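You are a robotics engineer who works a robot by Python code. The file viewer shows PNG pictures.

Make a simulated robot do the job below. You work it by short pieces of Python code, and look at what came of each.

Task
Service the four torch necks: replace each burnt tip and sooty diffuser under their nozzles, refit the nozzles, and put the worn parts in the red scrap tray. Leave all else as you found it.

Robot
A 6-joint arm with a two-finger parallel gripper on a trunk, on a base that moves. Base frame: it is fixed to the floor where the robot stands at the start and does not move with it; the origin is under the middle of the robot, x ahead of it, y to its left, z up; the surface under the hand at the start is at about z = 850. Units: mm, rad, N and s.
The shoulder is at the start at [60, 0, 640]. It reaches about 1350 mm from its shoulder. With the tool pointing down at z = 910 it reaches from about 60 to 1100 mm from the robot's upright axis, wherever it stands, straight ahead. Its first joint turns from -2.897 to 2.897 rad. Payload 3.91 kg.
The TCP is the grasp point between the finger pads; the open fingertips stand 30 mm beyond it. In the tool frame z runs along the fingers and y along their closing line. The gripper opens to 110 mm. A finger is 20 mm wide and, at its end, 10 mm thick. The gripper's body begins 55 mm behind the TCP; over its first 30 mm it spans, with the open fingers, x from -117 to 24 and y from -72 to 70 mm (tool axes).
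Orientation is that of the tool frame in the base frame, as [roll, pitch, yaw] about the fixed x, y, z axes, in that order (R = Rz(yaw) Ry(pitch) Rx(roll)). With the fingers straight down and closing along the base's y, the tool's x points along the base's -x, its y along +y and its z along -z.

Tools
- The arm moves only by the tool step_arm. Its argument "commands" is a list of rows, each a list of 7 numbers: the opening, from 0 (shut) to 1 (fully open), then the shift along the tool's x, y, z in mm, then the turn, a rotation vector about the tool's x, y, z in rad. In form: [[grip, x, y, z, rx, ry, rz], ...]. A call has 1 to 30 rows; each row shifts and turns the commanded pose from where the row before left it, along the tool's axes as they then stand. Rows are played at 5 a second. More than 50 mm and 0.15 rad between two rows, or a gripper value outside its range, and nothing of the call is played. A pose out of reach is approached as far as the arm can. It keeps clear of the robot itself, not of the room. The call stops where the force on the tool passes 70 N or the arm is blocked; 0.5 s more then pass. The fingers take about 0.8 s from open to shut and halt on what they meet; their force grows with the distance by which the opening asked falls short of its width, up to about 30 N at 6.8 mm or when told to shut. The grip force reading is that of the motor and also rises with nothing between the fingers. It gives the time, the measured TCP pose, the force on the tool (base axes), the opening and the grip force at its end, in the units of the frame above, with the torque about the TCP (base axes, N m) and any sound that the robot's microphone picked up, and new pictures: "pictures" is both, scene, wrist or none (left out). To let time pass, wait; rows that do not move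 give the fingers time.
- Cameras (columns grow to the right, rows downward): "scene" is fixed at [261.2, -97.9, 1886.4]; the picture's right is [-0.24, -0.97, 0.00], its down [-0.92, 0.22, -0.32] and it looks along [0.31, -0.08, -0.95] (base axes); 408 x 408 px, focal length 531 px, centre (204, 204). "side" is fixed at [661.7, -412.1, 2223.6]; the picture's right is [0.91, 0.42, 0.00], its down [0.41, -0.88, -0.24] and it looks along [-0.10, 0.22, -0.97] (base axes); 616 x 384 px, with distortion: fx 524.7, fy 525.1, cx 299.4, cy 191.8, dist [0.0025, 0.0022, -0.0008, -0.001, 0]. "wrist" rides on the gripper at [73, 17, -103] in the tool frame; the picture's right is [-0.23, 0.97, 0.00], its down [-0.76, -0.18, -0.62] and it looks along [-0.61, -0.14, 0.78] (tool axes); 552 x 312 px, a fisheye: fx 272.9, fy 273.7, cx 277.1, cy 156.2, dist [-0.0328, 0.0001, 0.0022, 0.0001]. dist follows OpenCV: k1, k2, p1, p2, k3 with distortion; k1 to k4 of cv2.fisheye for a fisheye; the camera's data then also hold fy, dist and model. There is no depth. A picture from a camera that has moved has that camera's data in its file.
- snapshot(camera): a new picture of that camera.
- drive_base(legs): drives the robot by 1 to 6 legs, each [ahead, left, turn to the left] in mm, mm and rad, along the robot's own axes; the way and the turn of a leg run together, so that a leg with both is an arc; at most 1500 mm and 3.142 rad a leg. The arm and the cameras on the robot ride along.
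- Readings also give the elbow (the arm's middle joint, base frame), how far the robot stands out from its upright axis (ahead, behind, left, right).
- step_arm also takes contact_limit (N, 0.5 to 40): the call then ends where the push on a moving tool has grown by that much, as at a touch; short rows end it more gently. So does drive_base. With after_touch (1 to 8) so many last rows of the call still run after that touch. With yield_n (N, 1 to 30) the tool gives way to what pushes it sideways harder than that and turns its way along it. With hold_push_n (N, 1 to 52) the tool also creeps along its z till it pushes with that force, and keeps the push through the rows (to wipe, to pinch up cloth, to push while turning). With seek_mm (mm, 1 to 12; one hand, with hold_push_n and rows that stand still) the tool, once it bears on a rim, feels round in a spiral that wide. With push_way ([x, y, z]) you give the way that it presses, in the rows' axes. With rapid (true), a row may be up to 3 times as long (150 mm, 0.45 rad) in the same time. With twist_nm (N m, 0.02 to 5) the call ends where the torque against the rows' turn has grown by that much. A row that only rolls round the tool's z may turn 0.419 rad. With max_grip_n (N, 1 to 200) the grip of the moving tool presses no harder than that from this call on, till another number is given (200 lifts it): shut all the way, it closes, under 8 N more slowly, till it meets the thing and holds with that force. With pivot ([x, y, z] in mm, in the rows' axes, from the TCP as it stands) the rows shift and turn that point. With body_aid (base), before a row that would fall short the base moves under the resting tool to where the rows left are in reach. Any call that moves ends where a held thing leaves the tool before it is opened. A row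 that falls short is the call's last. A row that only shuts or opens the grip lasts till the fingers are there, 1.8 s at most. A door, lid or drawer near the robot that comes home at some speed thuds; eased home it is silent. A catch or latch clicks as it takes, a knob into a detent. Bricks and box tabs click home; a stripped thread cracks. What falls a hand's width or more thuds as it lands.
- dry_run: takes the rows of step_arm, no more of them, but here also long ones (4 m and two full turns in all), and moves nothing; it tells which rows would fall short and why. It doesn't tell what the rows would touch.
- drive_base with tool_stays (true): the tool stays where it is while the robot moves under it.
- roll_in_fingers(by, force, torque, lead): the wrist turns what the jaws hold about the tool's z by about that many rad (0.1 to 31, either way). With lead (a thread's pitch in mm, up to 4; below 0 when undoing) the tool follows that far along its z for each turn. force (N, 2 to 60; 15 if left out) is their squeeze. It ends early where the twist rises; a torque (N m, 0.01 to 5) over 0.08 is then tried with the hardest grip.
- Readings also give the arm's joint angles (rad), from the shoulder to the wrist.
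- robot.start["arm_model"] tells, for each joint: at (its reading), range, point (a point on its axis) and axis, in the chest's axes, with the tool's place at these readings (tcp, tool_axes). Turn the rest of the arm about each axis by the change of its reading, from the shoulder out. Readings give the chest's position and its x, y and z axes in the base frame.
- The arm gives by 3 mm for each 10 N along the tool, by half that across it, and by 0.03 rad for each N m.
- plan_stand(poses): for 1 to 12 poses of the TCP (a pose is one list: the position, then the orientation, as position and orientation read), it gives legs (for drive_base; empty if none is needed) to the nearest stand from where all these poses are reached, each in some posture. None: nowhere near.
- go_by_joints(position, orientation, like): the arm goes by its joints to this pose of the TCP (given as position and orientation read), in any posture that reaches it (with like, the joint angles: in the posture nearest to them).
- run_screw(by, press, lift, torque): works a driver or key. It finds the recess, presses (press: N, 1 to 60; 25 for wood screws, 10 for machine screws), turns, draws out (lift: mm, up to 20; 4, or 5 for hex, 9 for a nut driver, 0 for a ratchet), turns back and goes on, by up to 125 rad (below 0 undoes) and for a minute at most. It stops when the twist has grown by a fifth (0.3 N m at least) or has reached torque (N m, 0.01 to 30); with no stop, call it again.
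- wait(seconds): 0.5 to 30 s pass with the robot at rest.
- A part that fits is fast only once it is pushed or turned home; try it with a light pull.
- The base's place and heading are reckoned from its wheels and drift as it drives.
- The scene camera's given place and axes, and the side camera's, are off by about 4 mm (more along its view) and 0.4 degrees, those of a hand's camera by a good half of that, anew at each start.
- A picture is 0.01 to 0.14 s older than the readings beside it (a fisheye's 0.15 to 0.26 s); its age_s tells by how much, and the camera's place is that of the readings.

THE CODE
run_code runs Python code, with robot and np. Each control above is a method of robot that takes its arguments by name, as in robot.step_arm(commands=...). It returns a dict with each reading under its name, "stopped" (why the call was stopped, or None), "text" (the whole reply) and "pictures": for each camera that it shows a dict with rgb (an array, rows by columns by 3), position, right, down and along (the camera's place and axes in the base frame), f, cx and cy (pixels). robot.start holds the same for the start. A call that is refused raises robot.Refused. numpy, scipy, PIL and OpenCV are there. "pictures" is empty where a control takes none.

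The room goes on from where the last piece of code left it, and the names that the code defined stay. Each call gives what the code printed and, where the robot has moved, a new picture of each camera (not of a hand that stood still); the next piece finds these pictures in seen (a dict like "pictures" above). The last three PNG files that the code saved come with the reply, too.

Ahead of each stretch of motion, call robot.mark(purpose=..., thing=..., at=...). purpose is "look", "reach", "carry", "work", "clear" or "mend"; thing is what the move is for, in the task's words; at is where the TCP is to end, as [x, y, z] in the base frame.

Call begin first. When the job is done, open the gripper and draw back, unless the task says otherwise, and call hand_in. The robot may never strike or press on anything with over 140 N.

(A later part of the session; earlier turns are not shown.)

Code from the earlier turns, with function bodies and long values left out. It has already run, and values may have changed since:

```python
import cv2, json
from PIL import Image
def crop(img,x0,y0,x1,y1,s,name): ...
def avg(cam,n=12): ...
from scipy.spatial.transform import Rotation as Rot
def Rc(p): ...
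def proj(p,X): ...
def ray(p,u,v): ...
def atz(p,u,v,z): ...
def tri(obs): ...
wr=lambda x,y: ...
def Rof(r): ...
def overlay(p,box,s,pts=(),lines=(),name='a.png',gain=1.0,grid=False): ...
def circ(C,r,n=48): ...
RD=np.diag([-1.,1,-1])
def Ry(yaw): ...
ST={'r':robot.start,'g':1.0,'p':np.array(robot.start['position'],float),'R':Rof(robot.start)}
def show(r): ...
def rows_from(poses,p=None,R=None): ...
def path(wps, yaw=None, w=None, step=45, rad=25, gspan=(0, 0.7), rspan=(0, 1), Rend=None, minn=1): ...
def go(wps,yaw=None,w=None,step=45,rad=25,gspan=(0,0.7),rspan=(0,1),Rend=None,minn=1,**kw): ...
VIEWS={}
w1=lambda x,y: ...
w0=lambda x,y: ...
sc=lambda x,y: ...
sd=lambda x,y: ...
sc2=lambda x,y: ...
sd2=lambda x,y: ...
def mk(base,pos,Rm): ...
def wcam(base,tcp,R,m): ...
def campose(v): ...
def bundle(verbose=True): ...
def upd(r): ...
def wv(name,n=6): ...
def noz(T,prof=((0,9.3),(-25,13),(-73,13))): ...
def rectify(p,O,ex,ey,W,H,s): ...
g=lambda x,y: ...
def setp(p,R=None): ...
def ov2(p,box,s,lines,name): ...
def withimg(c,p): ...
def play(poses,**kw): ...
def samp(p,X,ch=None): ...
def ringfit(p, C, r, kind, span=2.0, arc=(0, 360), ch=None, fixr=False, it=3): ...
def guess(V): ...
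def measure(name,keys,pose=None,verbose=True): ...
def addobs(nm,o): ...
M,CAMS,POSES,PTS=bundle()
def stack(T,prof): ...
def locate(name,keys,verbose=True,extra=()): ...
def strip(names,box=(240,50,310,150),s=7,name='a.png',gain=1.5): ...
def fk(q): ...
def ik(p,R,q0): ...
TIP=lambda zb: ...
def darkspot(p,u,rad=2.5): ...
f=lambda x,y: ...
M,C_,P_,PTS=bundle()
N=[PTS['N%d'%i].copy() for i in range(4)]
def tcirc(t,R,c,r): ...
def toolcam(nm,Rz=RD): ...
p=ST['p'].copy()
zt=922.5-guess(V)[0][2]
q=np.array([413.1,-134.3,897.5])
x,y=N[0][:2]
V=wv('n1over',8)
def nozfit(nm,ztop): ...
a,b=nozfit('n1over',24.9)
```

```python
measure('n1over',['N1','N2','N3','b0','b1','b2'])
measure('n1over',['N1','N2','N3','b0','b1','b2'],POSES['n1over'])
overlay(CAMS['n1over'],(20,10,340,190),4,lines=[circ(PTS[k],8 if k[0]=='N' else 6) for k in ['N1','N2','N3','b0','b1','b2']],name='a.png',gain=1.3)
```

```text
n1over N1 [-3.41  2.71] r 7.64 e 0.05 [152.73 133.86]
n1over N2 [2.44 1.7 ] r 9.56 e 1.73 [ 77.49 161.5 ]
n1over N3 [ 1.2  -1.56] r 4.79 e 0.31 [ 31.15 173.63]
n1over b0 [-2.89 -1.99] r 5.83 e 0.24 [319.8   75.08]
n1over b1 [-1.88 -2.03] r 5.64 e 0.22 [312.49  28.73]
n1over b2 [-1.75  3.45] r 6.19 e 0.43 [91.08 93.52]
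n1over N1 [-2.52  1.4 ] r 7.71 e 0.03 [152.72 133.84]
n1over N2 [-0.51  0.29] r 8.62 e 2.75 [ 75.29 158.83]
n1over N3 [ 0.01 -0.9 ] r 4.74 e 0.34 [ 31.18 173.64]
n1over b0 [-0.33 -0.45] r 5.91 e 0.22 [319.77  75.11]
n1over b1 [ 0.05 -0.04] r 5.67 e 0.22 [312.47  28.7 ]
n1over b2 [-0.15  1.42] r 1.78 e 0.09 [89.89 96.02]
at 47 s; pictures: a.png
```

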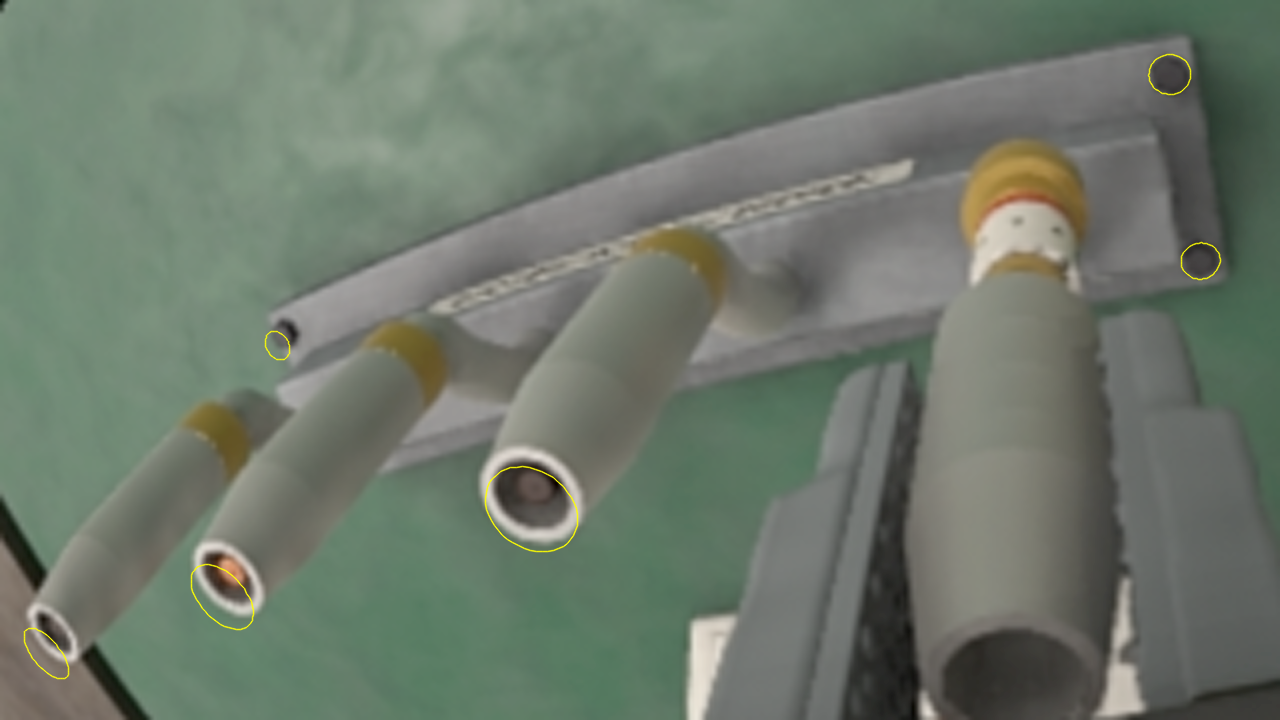

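```python
print([ (k,VIEWS[k]['age_s']) for k in list(VIEWS)[-6:]])
V=wv('n1over_b',4);print(V['age_s']);measure('n1over_b',['N1','b0','b1'])
r=upd(robot.wait(seconds=0.5))
V=wv('n1over_c',8);print(V['age_s']);measure('n1over_c',['N1','N2','N3','b0','b1','b2'])
t,R=locate('n1over_c',['N1','N2','N3','b0','b1','b2'])
```

```text
[('T2over', 0.186), ('T2in', 0.19), ('T2rel', 0.189), ('n1re', 0.205), ('n1reheld', 0.202), ('n1over', 0.211)]
   cam-cmd [ 0.15 -2.23 -3.42] rot [ 0.18  0.17 -0.67]
0.211
n1over_b N1 [-3.41  2.71] r 7.65 e 0.05 [152.73 133.86]
n1over_b b0 [-2.86 -1.96] r 5.80 e 0.22 [319.83  75.1 ]
n1over_b b1 [-1.86 -2.01] r 5.65 e 0.22 [312.51  28.74]
t 47.9 pos [585.3, -116.7, 1067.3] yaw 0.002 zax [0.001, 0.0006] F [1.5, -0.7, -0.9] T [-0.02, 0.0, 0.0] w 24.6 gf 30.2 j7 -0.218 stop None
   > mean force: [-0.01, 0.26, -1.03]
   cam-cmd [ 0.11 -2.27 -3.07] rot [-0.17 -0.44 -0.61]
0.187
n1over_c N1 [-0.81 -0.79] r 7.97 e 0.02 [150.41 137.89]
n1over_c N2 [-0.77 -0.67] r 8.03 e 0.09 [ 73.94 158.21]
n1over_c N3 [-0.74 -0.57] r 8.00 e 0.11 [ 30.68 171.31]
n1over_c b0 [-0.96 -0.73] r 5.91 e 0.16 [321.18  76.21]
n1over_c b1 [-1.07 -0.6 ] r 6.02 e 0.21 [314.05  29.09]
n1over_c b2 [-0.29 -1.31] r 6.41 e 0.36 [89.76 94.83]
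   LOC n1over_c tcp [ 585.48 -115.84 1068.11] tips [ 585.51 -115.84 1038.11] tilt [0.84 0.1 ] read [ 585.3 -116.7 1067.3] cost 1.5 ['N1', 'N2', 'N3', 'b0', 'b1', 'b2']
at 48 s; pictures: scene, wrist, side
```

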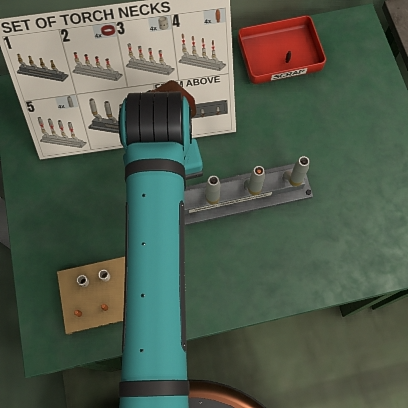

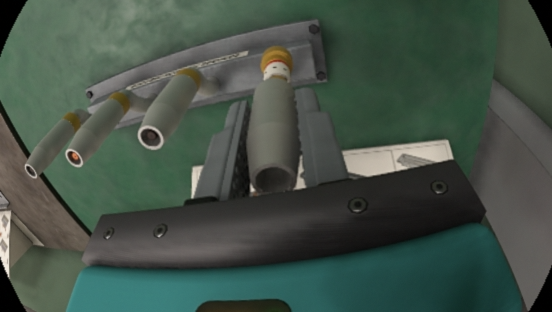

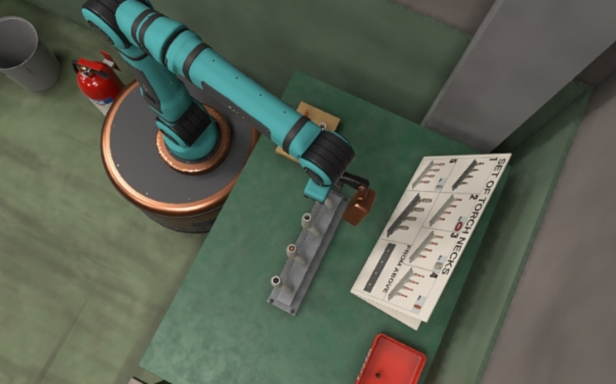

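```python
_wv=wv
def wv(name,n=8,settle=True):
    if settle:
        r=robot.wait(seconds=0.5);ST['r']=r;ST['mp']=np.array(r['position'],float);ST['mR']=Rof(r)
        print('   settled',r['position'],[l for l in r['text'].split('\n') if l.startswith(('mean','heard'))])
    p=avg('wrist',n);p['tcp']=ST['mp'].copy();p['R']=ST['mR'].copy();p['w']=ST['r']['gripper_width'];p['cp']=ST['p'].copy();VIEWS[name]=p
    return p
setp(POSES['n1over_c'][0],RD)
x,y=583.2,-113.6
r=play([(np.array([x,y,z]),RD,0) for z in [1067,1064,1060,1056,1051,1046,1041,1036,1031,1027,1024,1021,1019,1017,1015]],contact_limit=8)
V=wv('n1over_d')
t,R=locate('n1over_d',['N1','N2','b1','b2'])
strip(['n1held','n1over_d'],box=(225,45,325,205),s=6)
```

```text
t 49.7 pos [582.7, -112.4, 1053.5] yaw 0.002 zax [0.001, 0.0006] F [1.2, -0.4, 1.9] T [-0.01, -0.02, -0.02] w 24.6 gf 29.4 j7 -0.213 stop stopped in row 7: the force on the tool changed by as much as was asked; the commanded pose now lies on the row's line, as far along as the tool got
   > joints allow a turn about the tool's z of: [3.142, -2.793]
   > stopped in row 7: the force on the tool changed by as much as was asked; the commanded pose now lies on the row's line, as far along as the tool got
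   cmd [ 583.2 -113.6 1053.5] meas-cmd [-0.5  1.2  0. ]
   settled [582.7, -112.4, 1053.5] ['mean force: [0.44, 0.45, 1.28]']
   LOC n1over_d tcp [ 583.36 -112.43 1055.33] tips [ 583.4  -112.43 1025.33] tilt [1.34 0.15] read [ 582.7 -112.4 1053.5] cost 1.6 ['N1', 'N2', 'b1', 'b2']
at 50 s; pictures: scene, wrist, side, a.png
```

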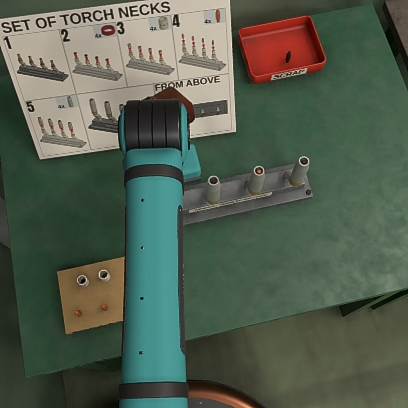

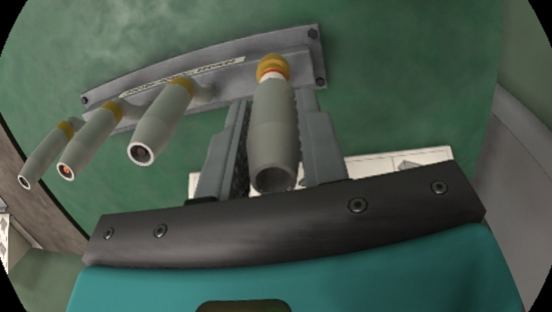

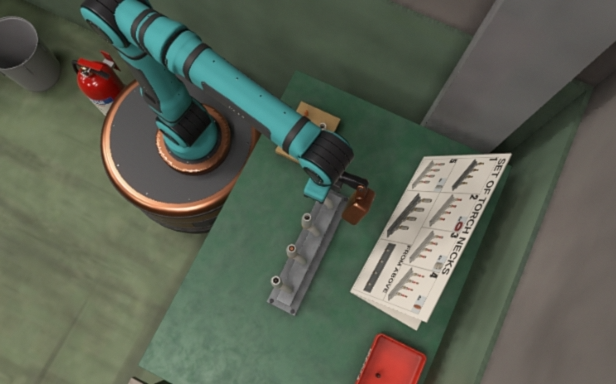

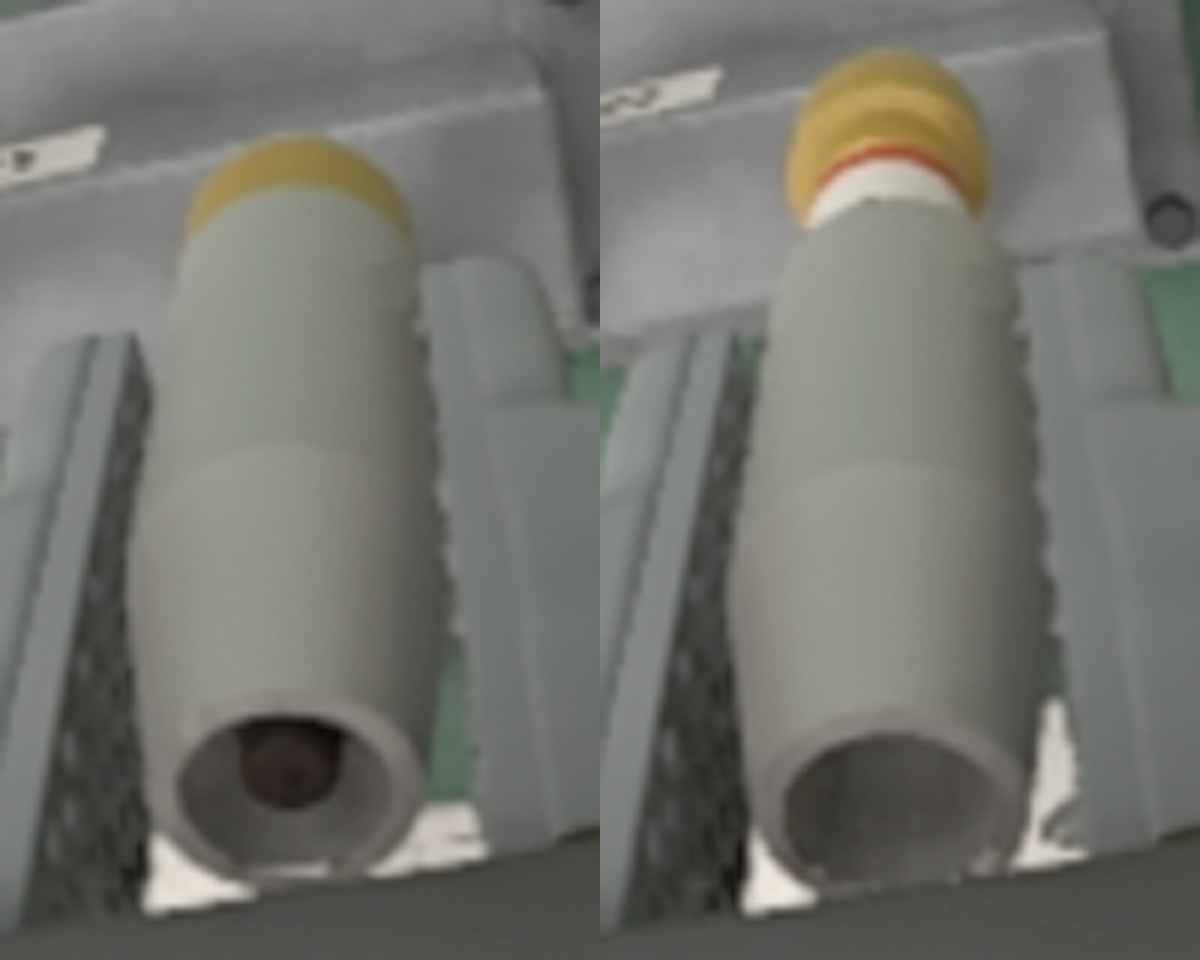

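```python
setp(POSES['n1over_d'][0],RD)
x,y=583.2,-113.6
r=play([(np.array([x,y,z]),RD,0) for z in [1056,1055,1053,1050,1046,1041,1036,1031,1027,1024,1021,1019,1017,1015]],contact_limit=8)
V=wv('n1over_e')
t,R=locate('n1over_e',['N1','N2','b1','b2'])
strip(['n1held','n1over_e'],box=(225,45,325,205),s=6)
```

```text
t 51.8 pos [581.8, -113.0, 1055.4] yaw -0.001 zax [-0.001, 0.0006] F [-0.1, 0.7, 0.7] T [0.0, 0.05, -0.01] w 24.6 gf 30.1 j7 -0.215 stop stopped in row 5: the force on the tool changed by as much as was asked; the commanded pose now lies on the row's line, as far along as the tool got
   > joints allow a turn about the tool's z of: [3.142, -2.793]
   > stopped in row 5: the force on the tool changed by as much as was asked; the commanded pose now lies on the row's line, as far along as the tool got
   cmd [ 583.2 -113.6 1055.4] meas-cmd [-1.4  0.6  0. ]
   settled [581.6, -113.0, 1055.4] ['mean force: [-0.04, 0.32, 0.93]']
   LOC n1over_e tcp [ 582.58 -113.07 1055.34] tips [ 582.64 -113.03 1025.34] tilt [1.9  1.35] read [ 581.6 -113.  1055.4] cost 1.4 ['N1', 'N2', 'b1', 'b2']
at 52 s; pictures: scene, wrist, side, a.png
```

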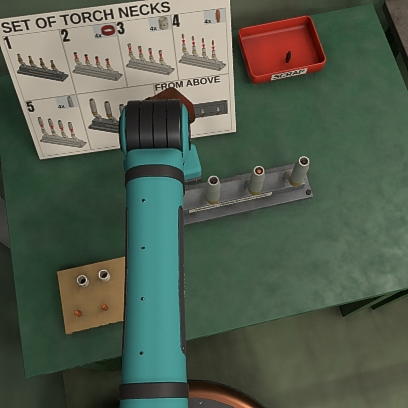

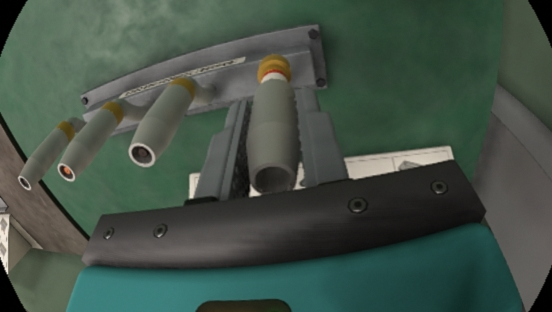

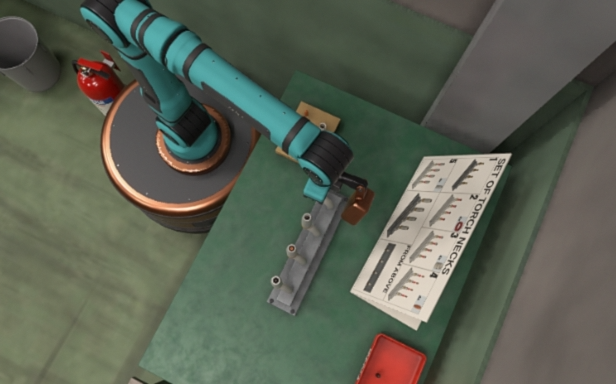

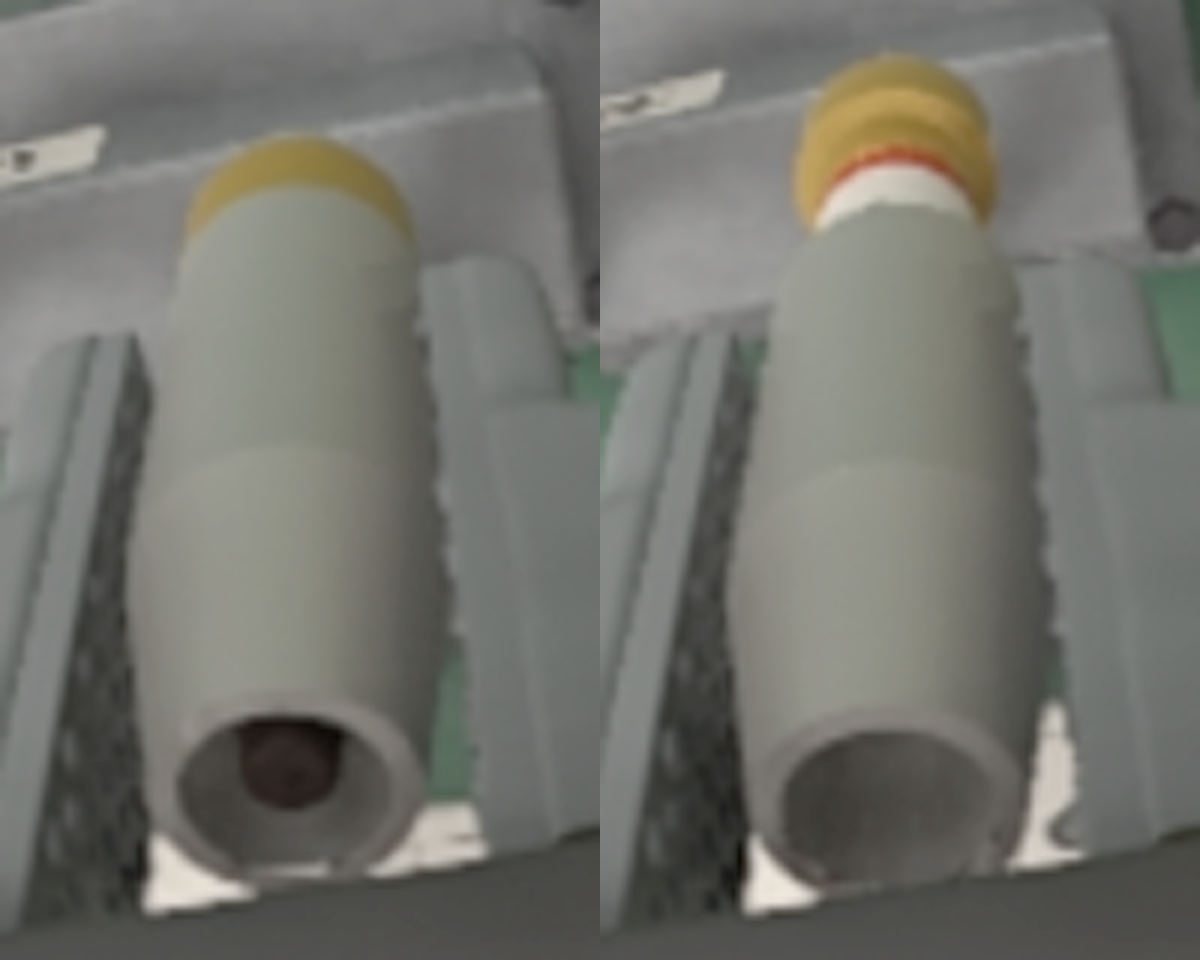

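```python
def seek(push,mm=3,n=3):
    r=robot.step_arm(commands=[[ST['g'],0,0,0,0,0,0]]*n,hold_push_n=push,seek_mm=mm);upd(r);setp(ST['mp'].copy(),RD);return r
robot.mark(purpose='work',thing='nozzle of neck 1',at=[583.8,-114.2,1016])
r=seek(20,3)
V=wv('n1seat')
t,R=locate('n1seat',['N1','N2','b1','b2'])
strip(['n1held','n1seat'],box=(225,45,325,205),s=6)
```

```text
t 57.6 pos [584.6, -114.1, 1014.3] yaw 0.003 zax [-0.01, -0.0046] F [-0.4, 0.4, 2.1] T [0.04, 0.03, 0.04] w 24.6 gf 30.3 j7 -0.213 stop stopped in row 3: it sank and bears again, or is held from two sides; the commanded pose is now the measured one
   > mean force: [0.06, -0.47, 4.76]
   > joints allow a turn about the tool's z of: [3.142, -2.793]
   > the tool went since the first touch: [1.9, -0.8, -39.3]
   > heard: snap
   > stopped in row 3: it sank and bears again, or is held from two sides; the commanded pose is now the measured one
   settled [584.6, -114.1, 1014.3] ['mean force: [0.24, 0.53, 0.7]']
   LOC n1seat tcp [ 584.63 -113.97 1015.81] tips [ 584.35 -114.08  985.81] tilt [-9.31 -3.55] read [ 584.6 -114.1 1014.3] cost 1.4 ['N1', 'N2', 'b1', 'b2']
at 58 s; pictures: scene, wrist, side, a.png
```

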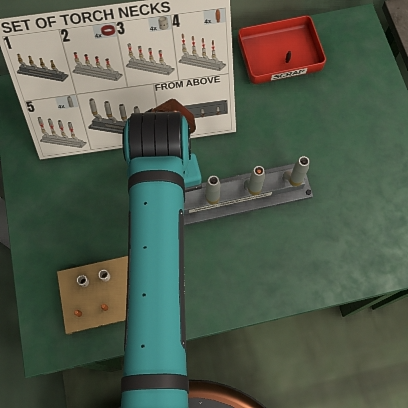

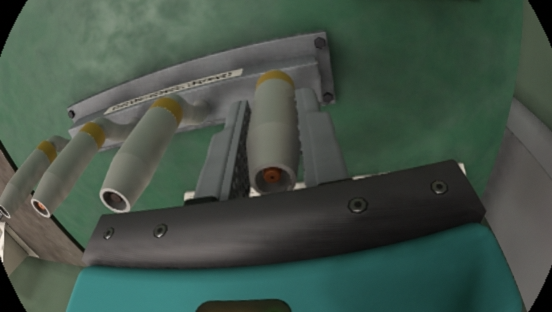

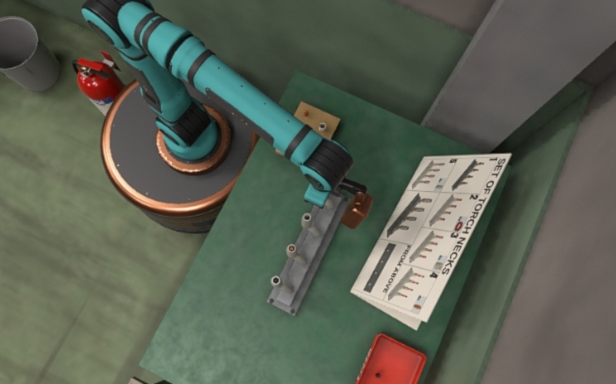

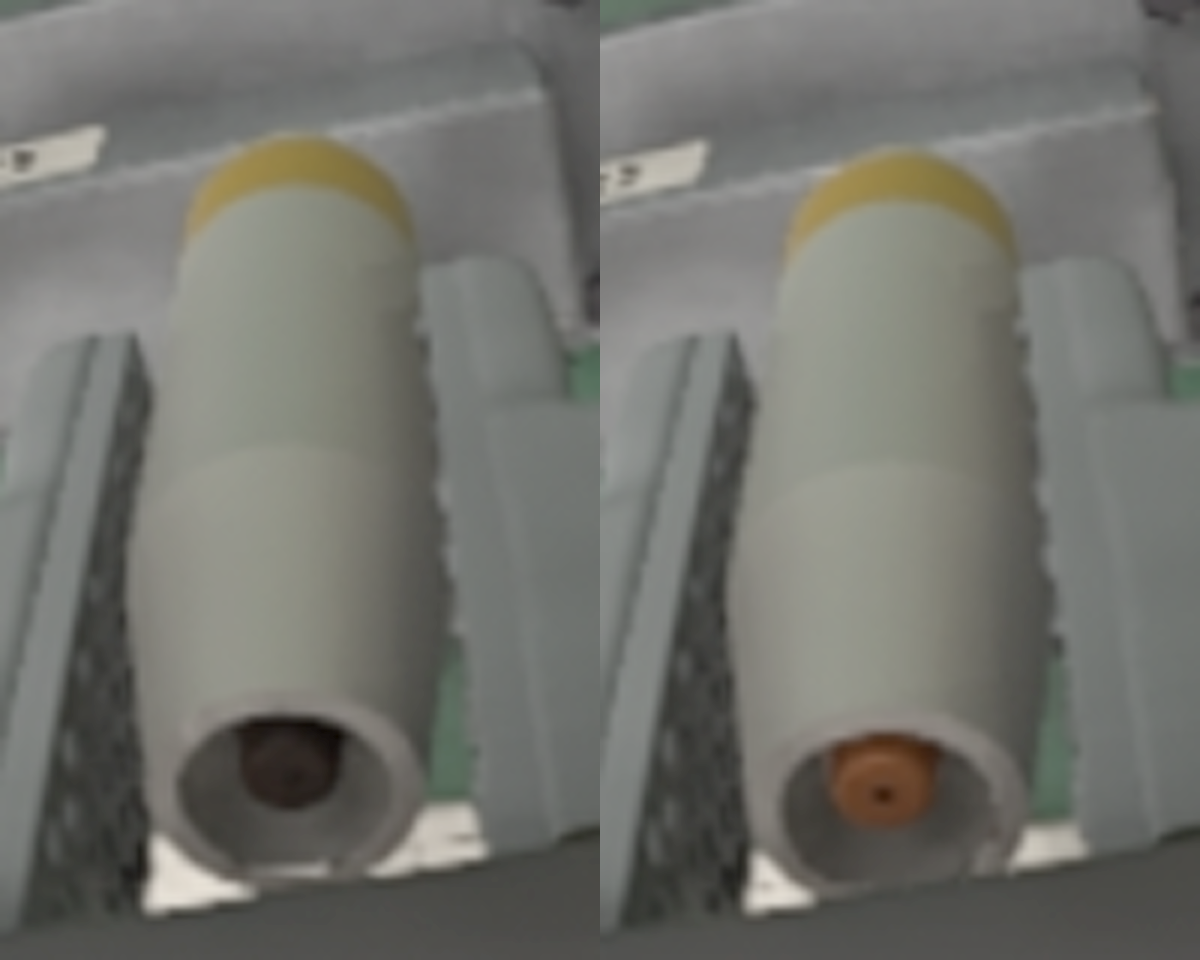

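```python
def seek(push,mm=3,n=3):
    r=robot.step_arm(commands=[[ST['g'],0,0,0,0,0,0]]*n,hold_push_n=push,seek_mm=mm);upd(r);setp(ST['mp'].copy(),ST['mR'].copy());return r
def nozworld(nm,n,z=1043.07):
    c=CAMS[nm]
    a=ringfit(c,[n[0],n[1],z],7.0,+1,span=2.0,arc=(90,270),it=4,fixr=True)
    b=ringfit(c,[n[0],n[1],z-74],12.5,-1,span=2.0,arc=(110,250),fixr=True,it=4,ch=[-1,0,1])
    print('   seated',nm,'top',a[0]-n,'bottom',b[0]-n,a[2],b[2])
locate('n1held',['N1','N2','b1','b2']);nozworld('n1held',N[0]);nozworld('n1seat',N[0])
setp(*POSES['n1seat']);p=ST['p'].copy()
robot.mark(purpose='clear',thing='nozzle of neck 1',at=[584,-114,1085])
r=play([(p,ST['R'],42/110)])
x,y=N[1][:2]
robot.mark(purpose='reach',thing='nozzle of neck 2',at=[x,y,1017])
r=go([[p[0],p[1],1100],[x,y,1100],[x,y,1017]],yaw=0,rad=24)
V=wv('n2grasp')
t,R=locate('n2grasp',['N2','N3','b0','b1','b2'])
measure('n2grasp',['N0','N2','N3','b0','b1','b2'],POSES['n2grasp'])
nozworld('n2grasp',N[1])
overlay(CAMS['n2grasp'],(20,10,470,230),3,lines=[circ(PTS[k],8 if k[0]=='N' else 6) for k in ['N0','N1','N2','N3','b0','b1','b2']],name='a.png',gain=1.3)
```

```text
LOC n1held tcp [ 585.17 -114.32 1017.25] tips [ 585.2  -114.37  987.25] tilt [ 1.09 -1.63] read [ 585.  -114.9 1015.9] cost 2.2 ['N1', 'N2', 'b1', 'b2']
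   seated n1held top [ 0.13 -0.32  0.01] bottom [  1.    -0.2  -73.99] 0.05390613609636144 0.1299815600968638
   seated n1seat top [0.28 0.21 0.01] bottom [  1.1   -0.04 -73.99] 0.06768698272083473 0.12222318720856597
t 58.6 pos [584.7, -114.3, 1014.0] yaw 0.003 zax [-0.01, -0.0046] F [0.0, 0.9, 0.7] T [0.04, 0.02, -0.01] w 41.6 gf 0.1 j7 -0.213 stop None
   > mean force: [0.18, 0.08, 0.32]
   > joints allow a turn about the tool's z of: [3.142, -2.793]
   cmd [ 584.63 -113.97 1015.81] meas-cmd [ 0.07 -0.33 -1.81]
t 60.6 pos [579.5, -192.2, 1016.9] yaw 0.002 zax [0.003, -0.0016] F [0.3, 0.0, 0.9] T [0.02, 0.0, 0.0] w 41.6 gf 0.0 j7 -0.358 stop None
   > joints allow a turn about the tool's z of: [3.316, -2.618]
   cmd [ 582.4  -194.01 1017.  ] meas-cmd [-2.9   1.81 -0.1 ]
   settled [579.7, -192.6, 1016.7] ['mean force: [-0.15, -0.11, 0.06]']
   LOC n2grasp tcp [ 580.24 -193.52 1017.95] tips [ 580.34 -193.57  987.95] tilt [ 3.53 -1.64] read [ 579.7 -192.6 1016.7] cost 14.9 ['N2', 'N3', 'b0', 'b1', 'b2']
n2grasp N0 [ 0.09 -0.71] r 8.97 e 0.46 [455.73 151.13]
n2grasp N2 [-0.01 -0.01] r 7.93 e 0.11 [119.05 202.78]
n2grasp N3 [-0.05  0.15] r 8.01 e 0.10 [ 44.21 209.73]
n2grasp b0 [0.19 0.86] r 5.97 e 1.84 [397.61  87.22]
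n2grasp b1 [ 0.24 -0.18] r 5.83 e 0.22 [395.88  35.03]
n2grasp b2 [ 0.11 -0.74] r 6.38 e 0.52 [110.56  98.29]
   seated n2grasp top [ 0.5  -0.18 -0.03] bottom [  1.19  -0.17 -74.03] 0.06628153519715446 0.12995530513002493
at 61 s; pictures: scene, wrist, side, a.png
```

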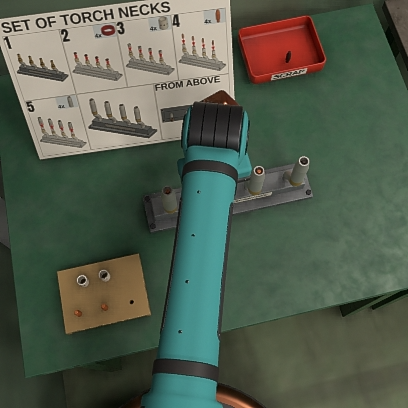

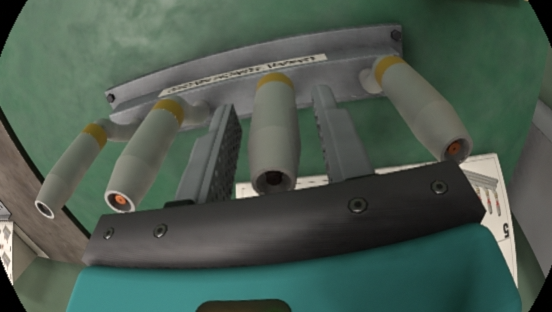

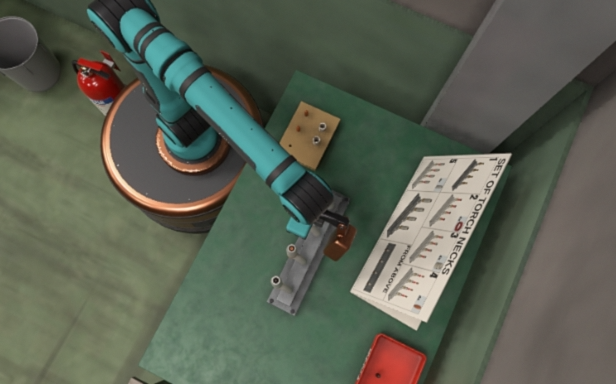

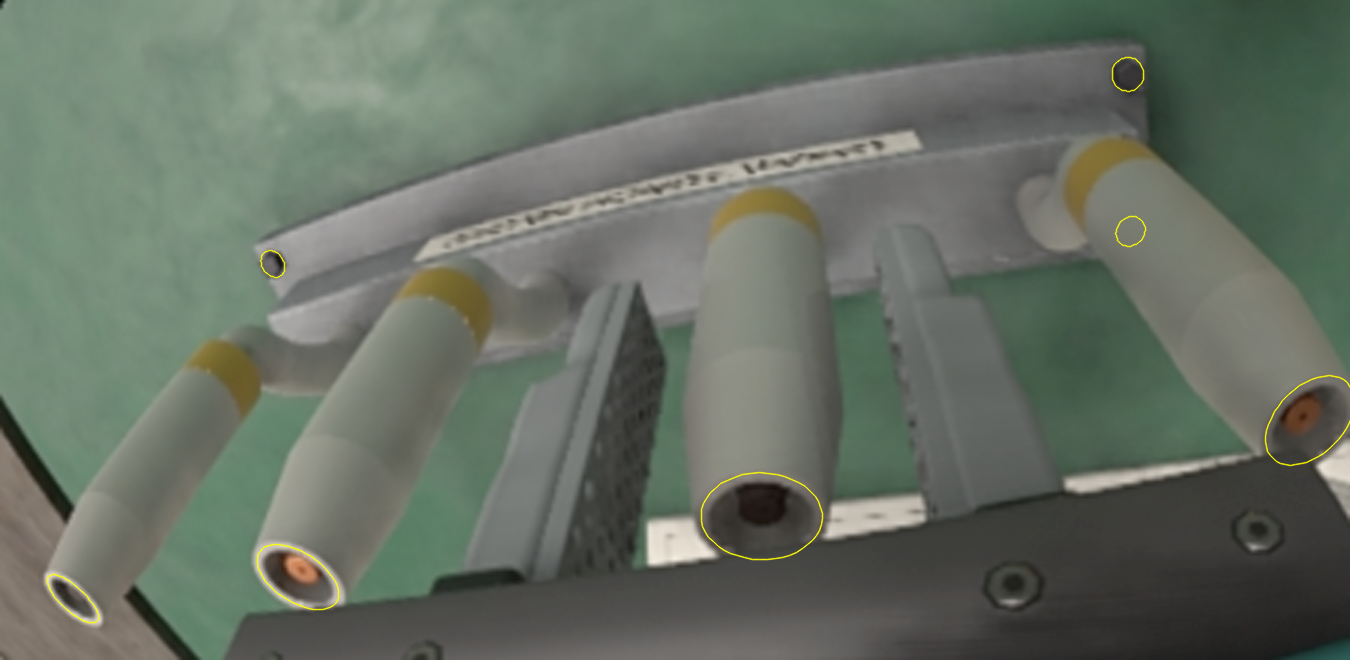

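```python
def measure(name,keys,pose=None,verbose=True):
    V=VIEWS[name];t,R=pose or guess(V);c=wcam(V,t,R,M);out={}
    for k in keys:
        u=proj(c,PTS[k])[0]
        if not(10<u[0]<542 and 8<u[1]<304):continue
        if k[0]=='N':
            C,r,e=ringfit(c,PTS[k],8.0,'ridge',span=3);ok=abs(r-8)<0.35 and e<0.25
            if not ok:
                C,r,e=ringfit(c,PTS[k],7.0,+1,span=2.5,fixr=True,it=4);ok=e<0.16
        elif k[0]=='b': C,r,e=ringfit(c,PTS[k],5.8,+1,span=3.5);ok=abs(r-5.9)<0.8 and e<0.55
        elif k[0]=='D': C,r,e=ringfit(c,PTS[k],8.0,'ridge',span=3);ok=abs(r-8.2)<0.7 and e<0.35
        if ok: out[k]=proj(c,C)[0]
        if verbose:print(name,k,(C-PTS[k])[:2],'r %.2f e %.2f'%(r,e),ok)
    return out
def grip_at(q,w0,w1):
    return play([(np.array(q,float),RD,w0/110),(np.array(q,float),RD,w1/110),(np.array(q,float),RD,0.0)])
def lift_then(wps,pre=(2,5,10,18,30),**kw):
    # a slow straight start, flowing into the path
    p=ST['p'].copy();R=ST['R'].copy();g=ST['g']
    head=[(p+[0,0,d],R,g) for d in pre]
    ST['p']=head[-1][0].copy();tail=path(wps,**kw);ST['p']=p
    return play(head+tail)
def nozzle_off(i,sp,zg=1017.5):
    x,y=N[i][:2];th='nozzle of neck %d'%(i+1)
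    grip_at([x+0.2,y,zg],38,31)
    robot.mark(purpose='carry',thing=th,at=[sp[0],sp[1],897])
    r=lift_then([[x,y,1125],[sp[0],sp[1],1110],[sp[0],sp[1],904]],rad=[22,70],step=42)
    if r['stopped']: return r
    p=ST['p'].copy()
    return play([(p-[0,0,d],RD,0.0) for d in [2,4,5.5,7,8,9,10,11,12]],contact_limit=3)
t,R=locate('n2grasp',['N0','N2','N3','b1','b2']);setp(t,RD)
r=nozzle_off(1,[415,-195])
V=wv('n2set');strip(['n2grasp','n2set'],box=(225,45,325,205),s=5)
S1=avg('scene',6);D1=avg('side',6)
Image.fromarray(np.hstack([cv2.resize(S1['rgb'][165:215,190:240],None,fx=12,fy=12,interpolation=cv2.INTER_CUBIC),cv2.resize(D1['rgb'][195:245,285:335],None,fx=12,fy=12,interpolation=cv2.INTER_CUBIC)])).save('b.png')
```

```text
LOC n2grasp tcp [ 580.01 -193.3  1018.11] tips [ 580.12 -193.34  988.11] tilt [ 3.34 -1.35] read [ 579.7 -192.6 1016.7] cost 1.8 ['N2', 'N3', 'b1', 'b2']
t 62.1 pos [582.4, -193.9, 1015.7] yaw 0.001 zax [0.001, -0.0006] F [-1.8, 0.8, 0.7] T [0.0, 0.04, 0.01] w 24.3 gf 30.3 j7 -0.358 stop None
   > mean force: [-0.7, 0.55, 0.05]
   > joints allow a turn about the tool's z of: [3.316, -2.618]
   cmd [ 582.6  -194.01 1017.5 ] meas-cmd [-0.2   0.11 -1.8 ]
t 66.1 pos [417.9, -194.4, 903.2] yaw 0.001 zax [0.003, -0.0016] F [-0.2, 0.5, -1.5] T [0.0, 0.04, 0.01] w 24.3 gf 30.3 j7 -0.503 stop None
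   > joints allow a turn about the tool's z of: [3.491, -2.443]
   > heard: pop
   cmd [ 415. -195.  904.] meas-cmd [ 2.9  0.6 -0.8]
t 67.8 pos [418.7, -195.2, 896.5] yaw 0.001 zax [0.001, -0.0006] F [0.2, 0.7, -0.2] T [0.01, 0.01, 0.02] w 24.3 gf 29.7 j7 -0.504 stop stopped in row 6: the force on the tool changed by as much as was asked; the commanded pose now lies on the row's line, as far along as the tool got
   > joints allow a turn about the tool's z of: [3.491, -2.443]
   > stopped in row 6: the force on the tool changed by as much as was asked; the commanded pose now lies on the row's line, as far along as the tool got
   cmd [ 415.  -195.   896.5] meas-cmd [ 3.7 -0.2  0. ]
   settled [418.7, -195.2, 896.5] ['mean force: [-0.22, 0.11, 0.28]']
at 68 s; pictures: scene, wrist, side, a.png, b.png
```

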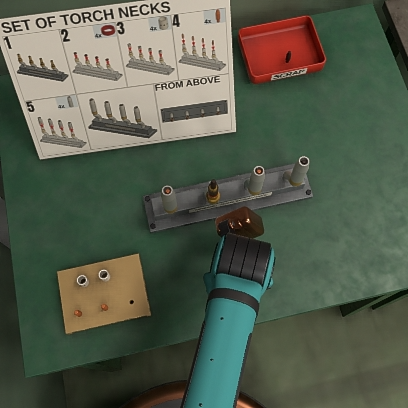

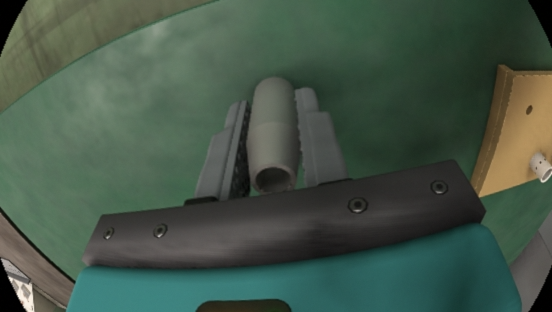

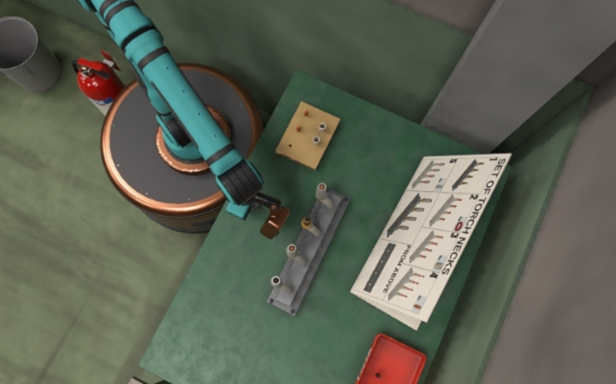

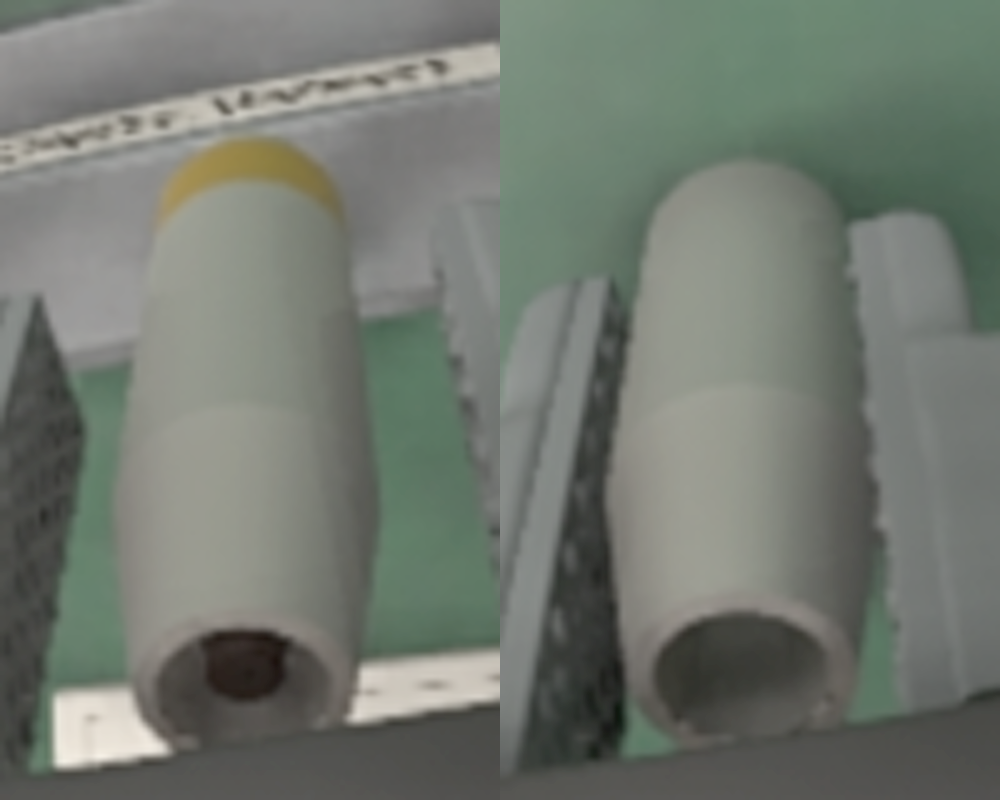

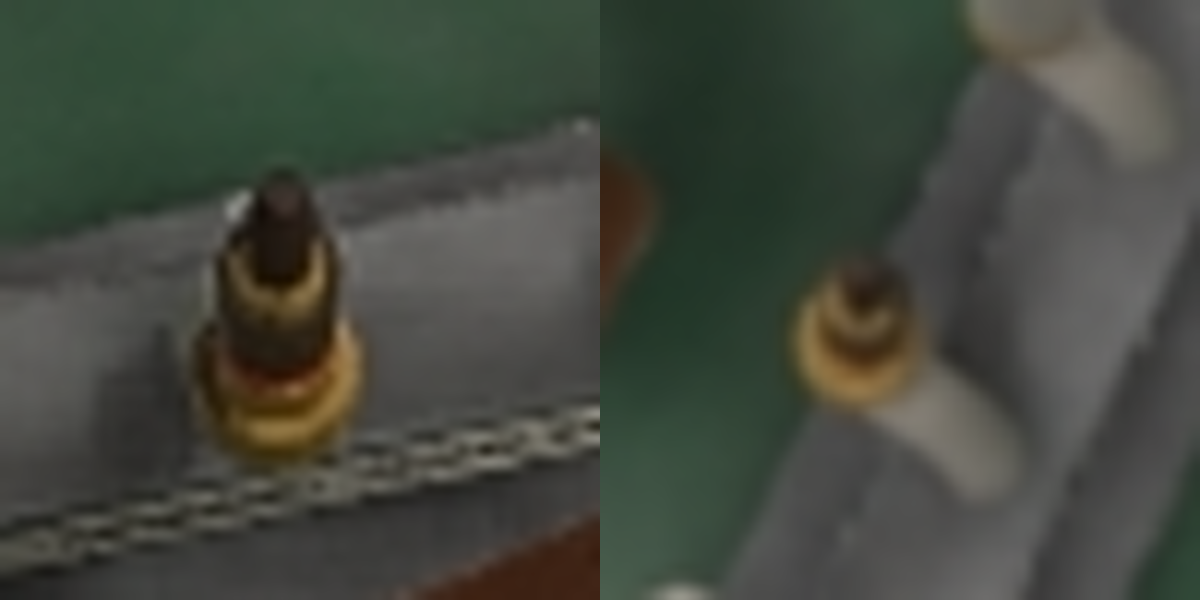

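```python
nozfit('n2set',26.0)
def release_nozzle(i):
    robot.mark(purpose='clear',thing='nozzle of neck %d'%(i+1),at=[ST['p'][0],ST['p'][1],970])
    p=ST['p'].copy();play([(p,ST['R'],29/110),(p,ST['R'],38/110)])
    V=wv('n%drel'%(i+1));a,b=nozfit('n%drel'%(i+1),922.4-guess(V)[0][2])
    NS[i]={'cmd':p.copy(),'meas':guess(V)[0],'off':(a+b)/2-[0.7,-0.1,0]};print(NS[i])
NS={}
release_nozzle(1)
p=ST['p'].copy();x,y=N[1][:2]
robot.mark(purpose='reach',thing='burnt tip of neck 2',at=[x,y,1048])
r=go([[p[0],p[1],1085],[x,y,1100],[x,y,1049]],rad=[70,22],w=22,gspan=(0.3,0.8))
V=wv('t2grasp');t,R=locate('t2grasp',['N0','N2','N3','b1','b2'])
overlay(CAMS['t2grasp'],(225,45,325,150),9,lines=stack(N[1],[(1041,3),(1014,5),(1008,9.5)]),pts=[t+R@[0,0,z] for z in(30,20,10,0)],name='a.png',gain=1.5)
```

```text
NOZ n2set top [ 0.4  -0.22 26.  ] e 0.01 bottom [  0.23  -0.35 -48.  ] e 0.18
t 69.0 pos [418.6, -195.3, 896.5] yaw 0.001 zax [0.0, -0.0006] F [-0.2, 0.0, -0.8] T [0.02, 0.01, 0.01] w 37.5 gf 0.0 j7 -0.504 stop None
   > mean force: [-0.27, -0.1, 0.26]
   > joints allow a turn about the tool's z of: [3.491, -2.443]
   cmd [ 415.  -195.   896.5] meas-cmd [ 3.6 -0.3  0. ]
   settled [418.6, -195.3, 896.5] ['mean force: [0.24, -0.2, -0.63]']
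   NOZ n2rel top [-0.49  0.06 26.35] e 0.08 bottom [  0.17  -0.38 -47.65] e 0.19
{'cmd': array([ 415. , -195. ,  896.5]), 'meas': array([ 418.09, -195.45,  896.05]), 'off': array([ -0.86,  -0.06, -10.65])}
t 72.2 pos [586.1, -195.1, 1050.5] yaw 0.002 zax [0.003, 0.0006] F [0.3, 0.0, 0.2] T [0.02, -0.03, -0.01] w 21.9 gf 0.0 j7 -0.358 stop None
   > joints allow a turn about the tool's z of: [3.316, -2.618]
   cmd [ 582.4  -194.01 1049.  ] meas-cmd [ 3.7  -1.09  1.5 ]
   settled [586.0, -195.2, 1050.6] ['mean force: [-0.01, -0.08, -0.11]']
   LOC t2grasp tcp [ 585.69 -194.71 1050.7 ] tips [ 585.78 -194.71 1020.7 ] tilt [3.01 0.14] read [ 586.  -195.2 1050.6] cost 0.6 ['N2', 'N3', 'b1', 'b2']
at 73 s; pictures: scene, wrist, side, a.png
```

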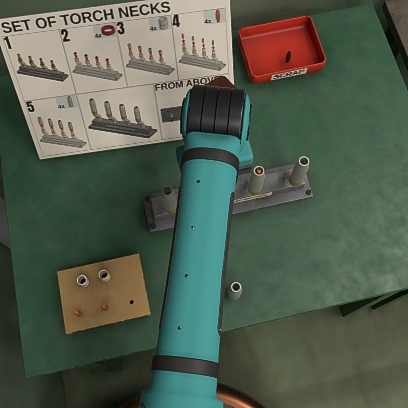

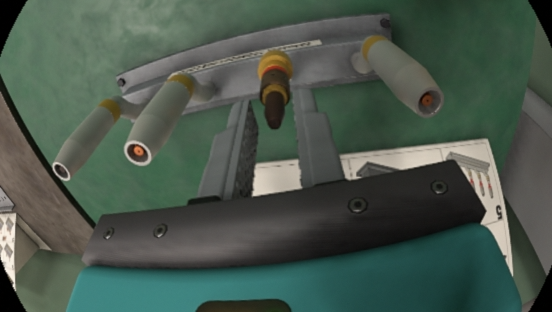

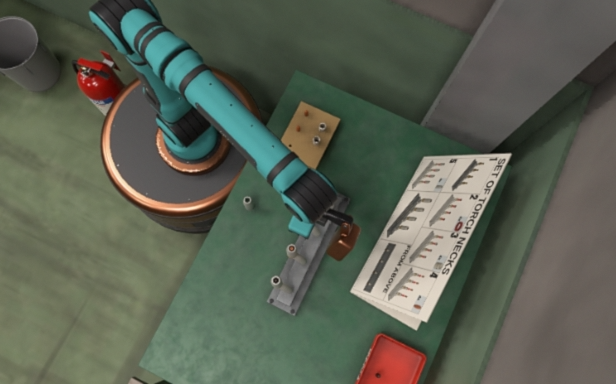

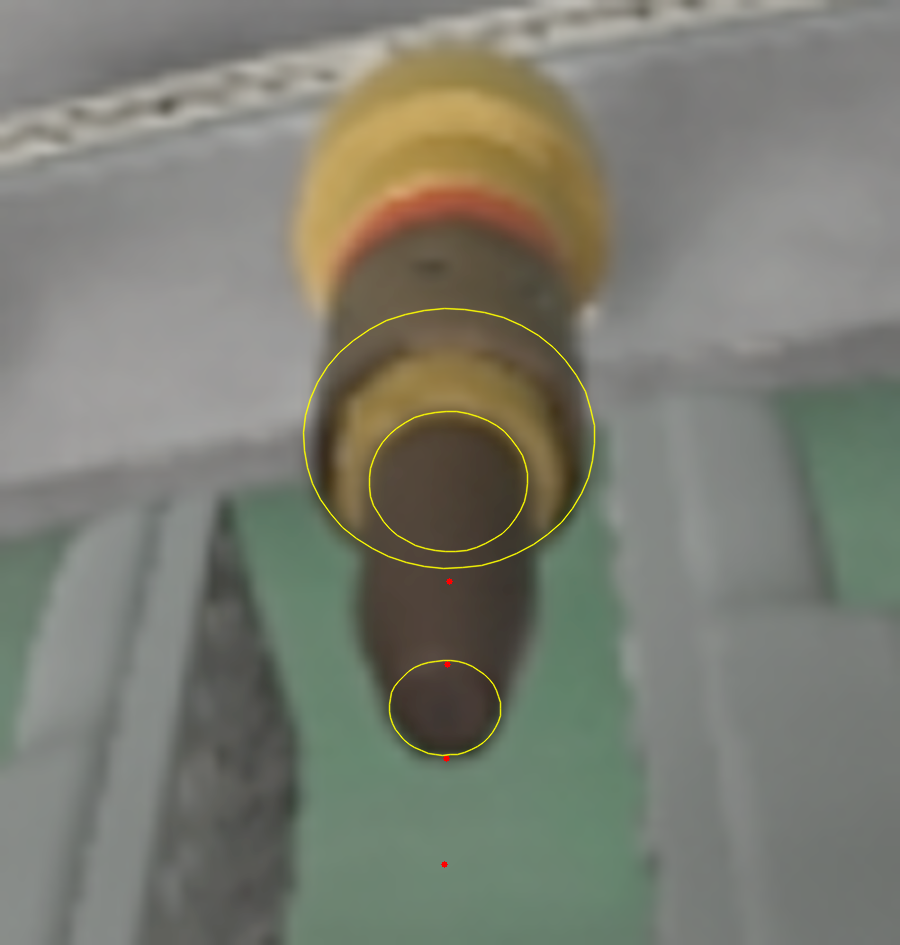

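```python
def clear_(tgt,R=RD):
    q=ik(np.array(tgt,float)+[0,0,4.5],R,ST['r']['joint angles']);P,T=fk(q);a,b=P[4]-(P[5]-P[4])*0.45,P[5]
    d=[]
    for n in N:
        s=np.clip((n-a)@(b-a)/((b-a)@(b-a)),0,1);d.append(np.linalg.norm(a+s*(b-a)-n))
    return np.round(d),P[3],P[5]
def Rtilt(a): return Rot.from_rotvec(a*np.array([-0.47,-0.88,0])).as_matrix()@RD
for tg in [(895,-450,902),(885,-415,902),(880,-485,902),(925,-425,902),(930,-480,902)]:
    print(tg,clear_(tg),clear_(tg,Rtilt(0.25)))
print(Rtilt(0.25)[:,2])
S1=avg('scene',4);crop(S1['rgb'],220,0,350,100,6,'b.png');print(atz(CAMS['scene'],288.3,57,856))
```

```text
(895, -450, 902) (array([169., 111.,  79., 101.]), array([ 412.28, -189.98, 1080.69]), array([ 895.02, -449.93, 1111.5 ])) (array([182., 128.,  98., 113.]), array([ 367.17, -165.76, 1122.33]), array([ 850.39, -426.09, 1105.15]))
(885, -415, 902) (array([164., 112.,  92., 121.]), array([ 394.42, -168.35, 1102.88]), array([ 885.02, -414.93, 1111.5 ])) (array([174., 124., 103., 128.]), array([ 350.3 , -145.66, 1139.01]), array([ 840.39, -391.09, 1105.15]))
(880, -485, 902) (array([186., 125.,  82.,  85.]), array([ 408.22, -206.09, 1076.65]), array([ 880.02, -484.93, 1111.5 ])) (array([200., 142., 101., 100.]), array([ 363.47, -180.63, 1119.33]), array([ 835.39, -461.09, 1105.15]))
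(925, -425, 902) (array([146.,  89.,  70., 112.]), array([ 433.82, -183.79, 1065.25]), array([ 925.02, -424.93, 1111.5 ])) (array([162., 111.,  94., 126.]), array([ 387.  , -160.04, 1111.06]), array([ 880.38, -401.09, 1105.15]))
(930, -480, 902) (array([157.,  91.,  43.,  73.]), array([ 454.6 , -217.83, 1028.76]), array([ 930.02, -479.93, 1111.5 ])) (array([175., 116.,  81.,  97.]), array([ 404.96, -190.78, 1086.11]), array([ 885.39, -456.09, 1105.15]))
[ 0.22 -0.12 -0.97]
[ 903.31 -453.42  856.  ]
at 73 s; pictures: b.png
```

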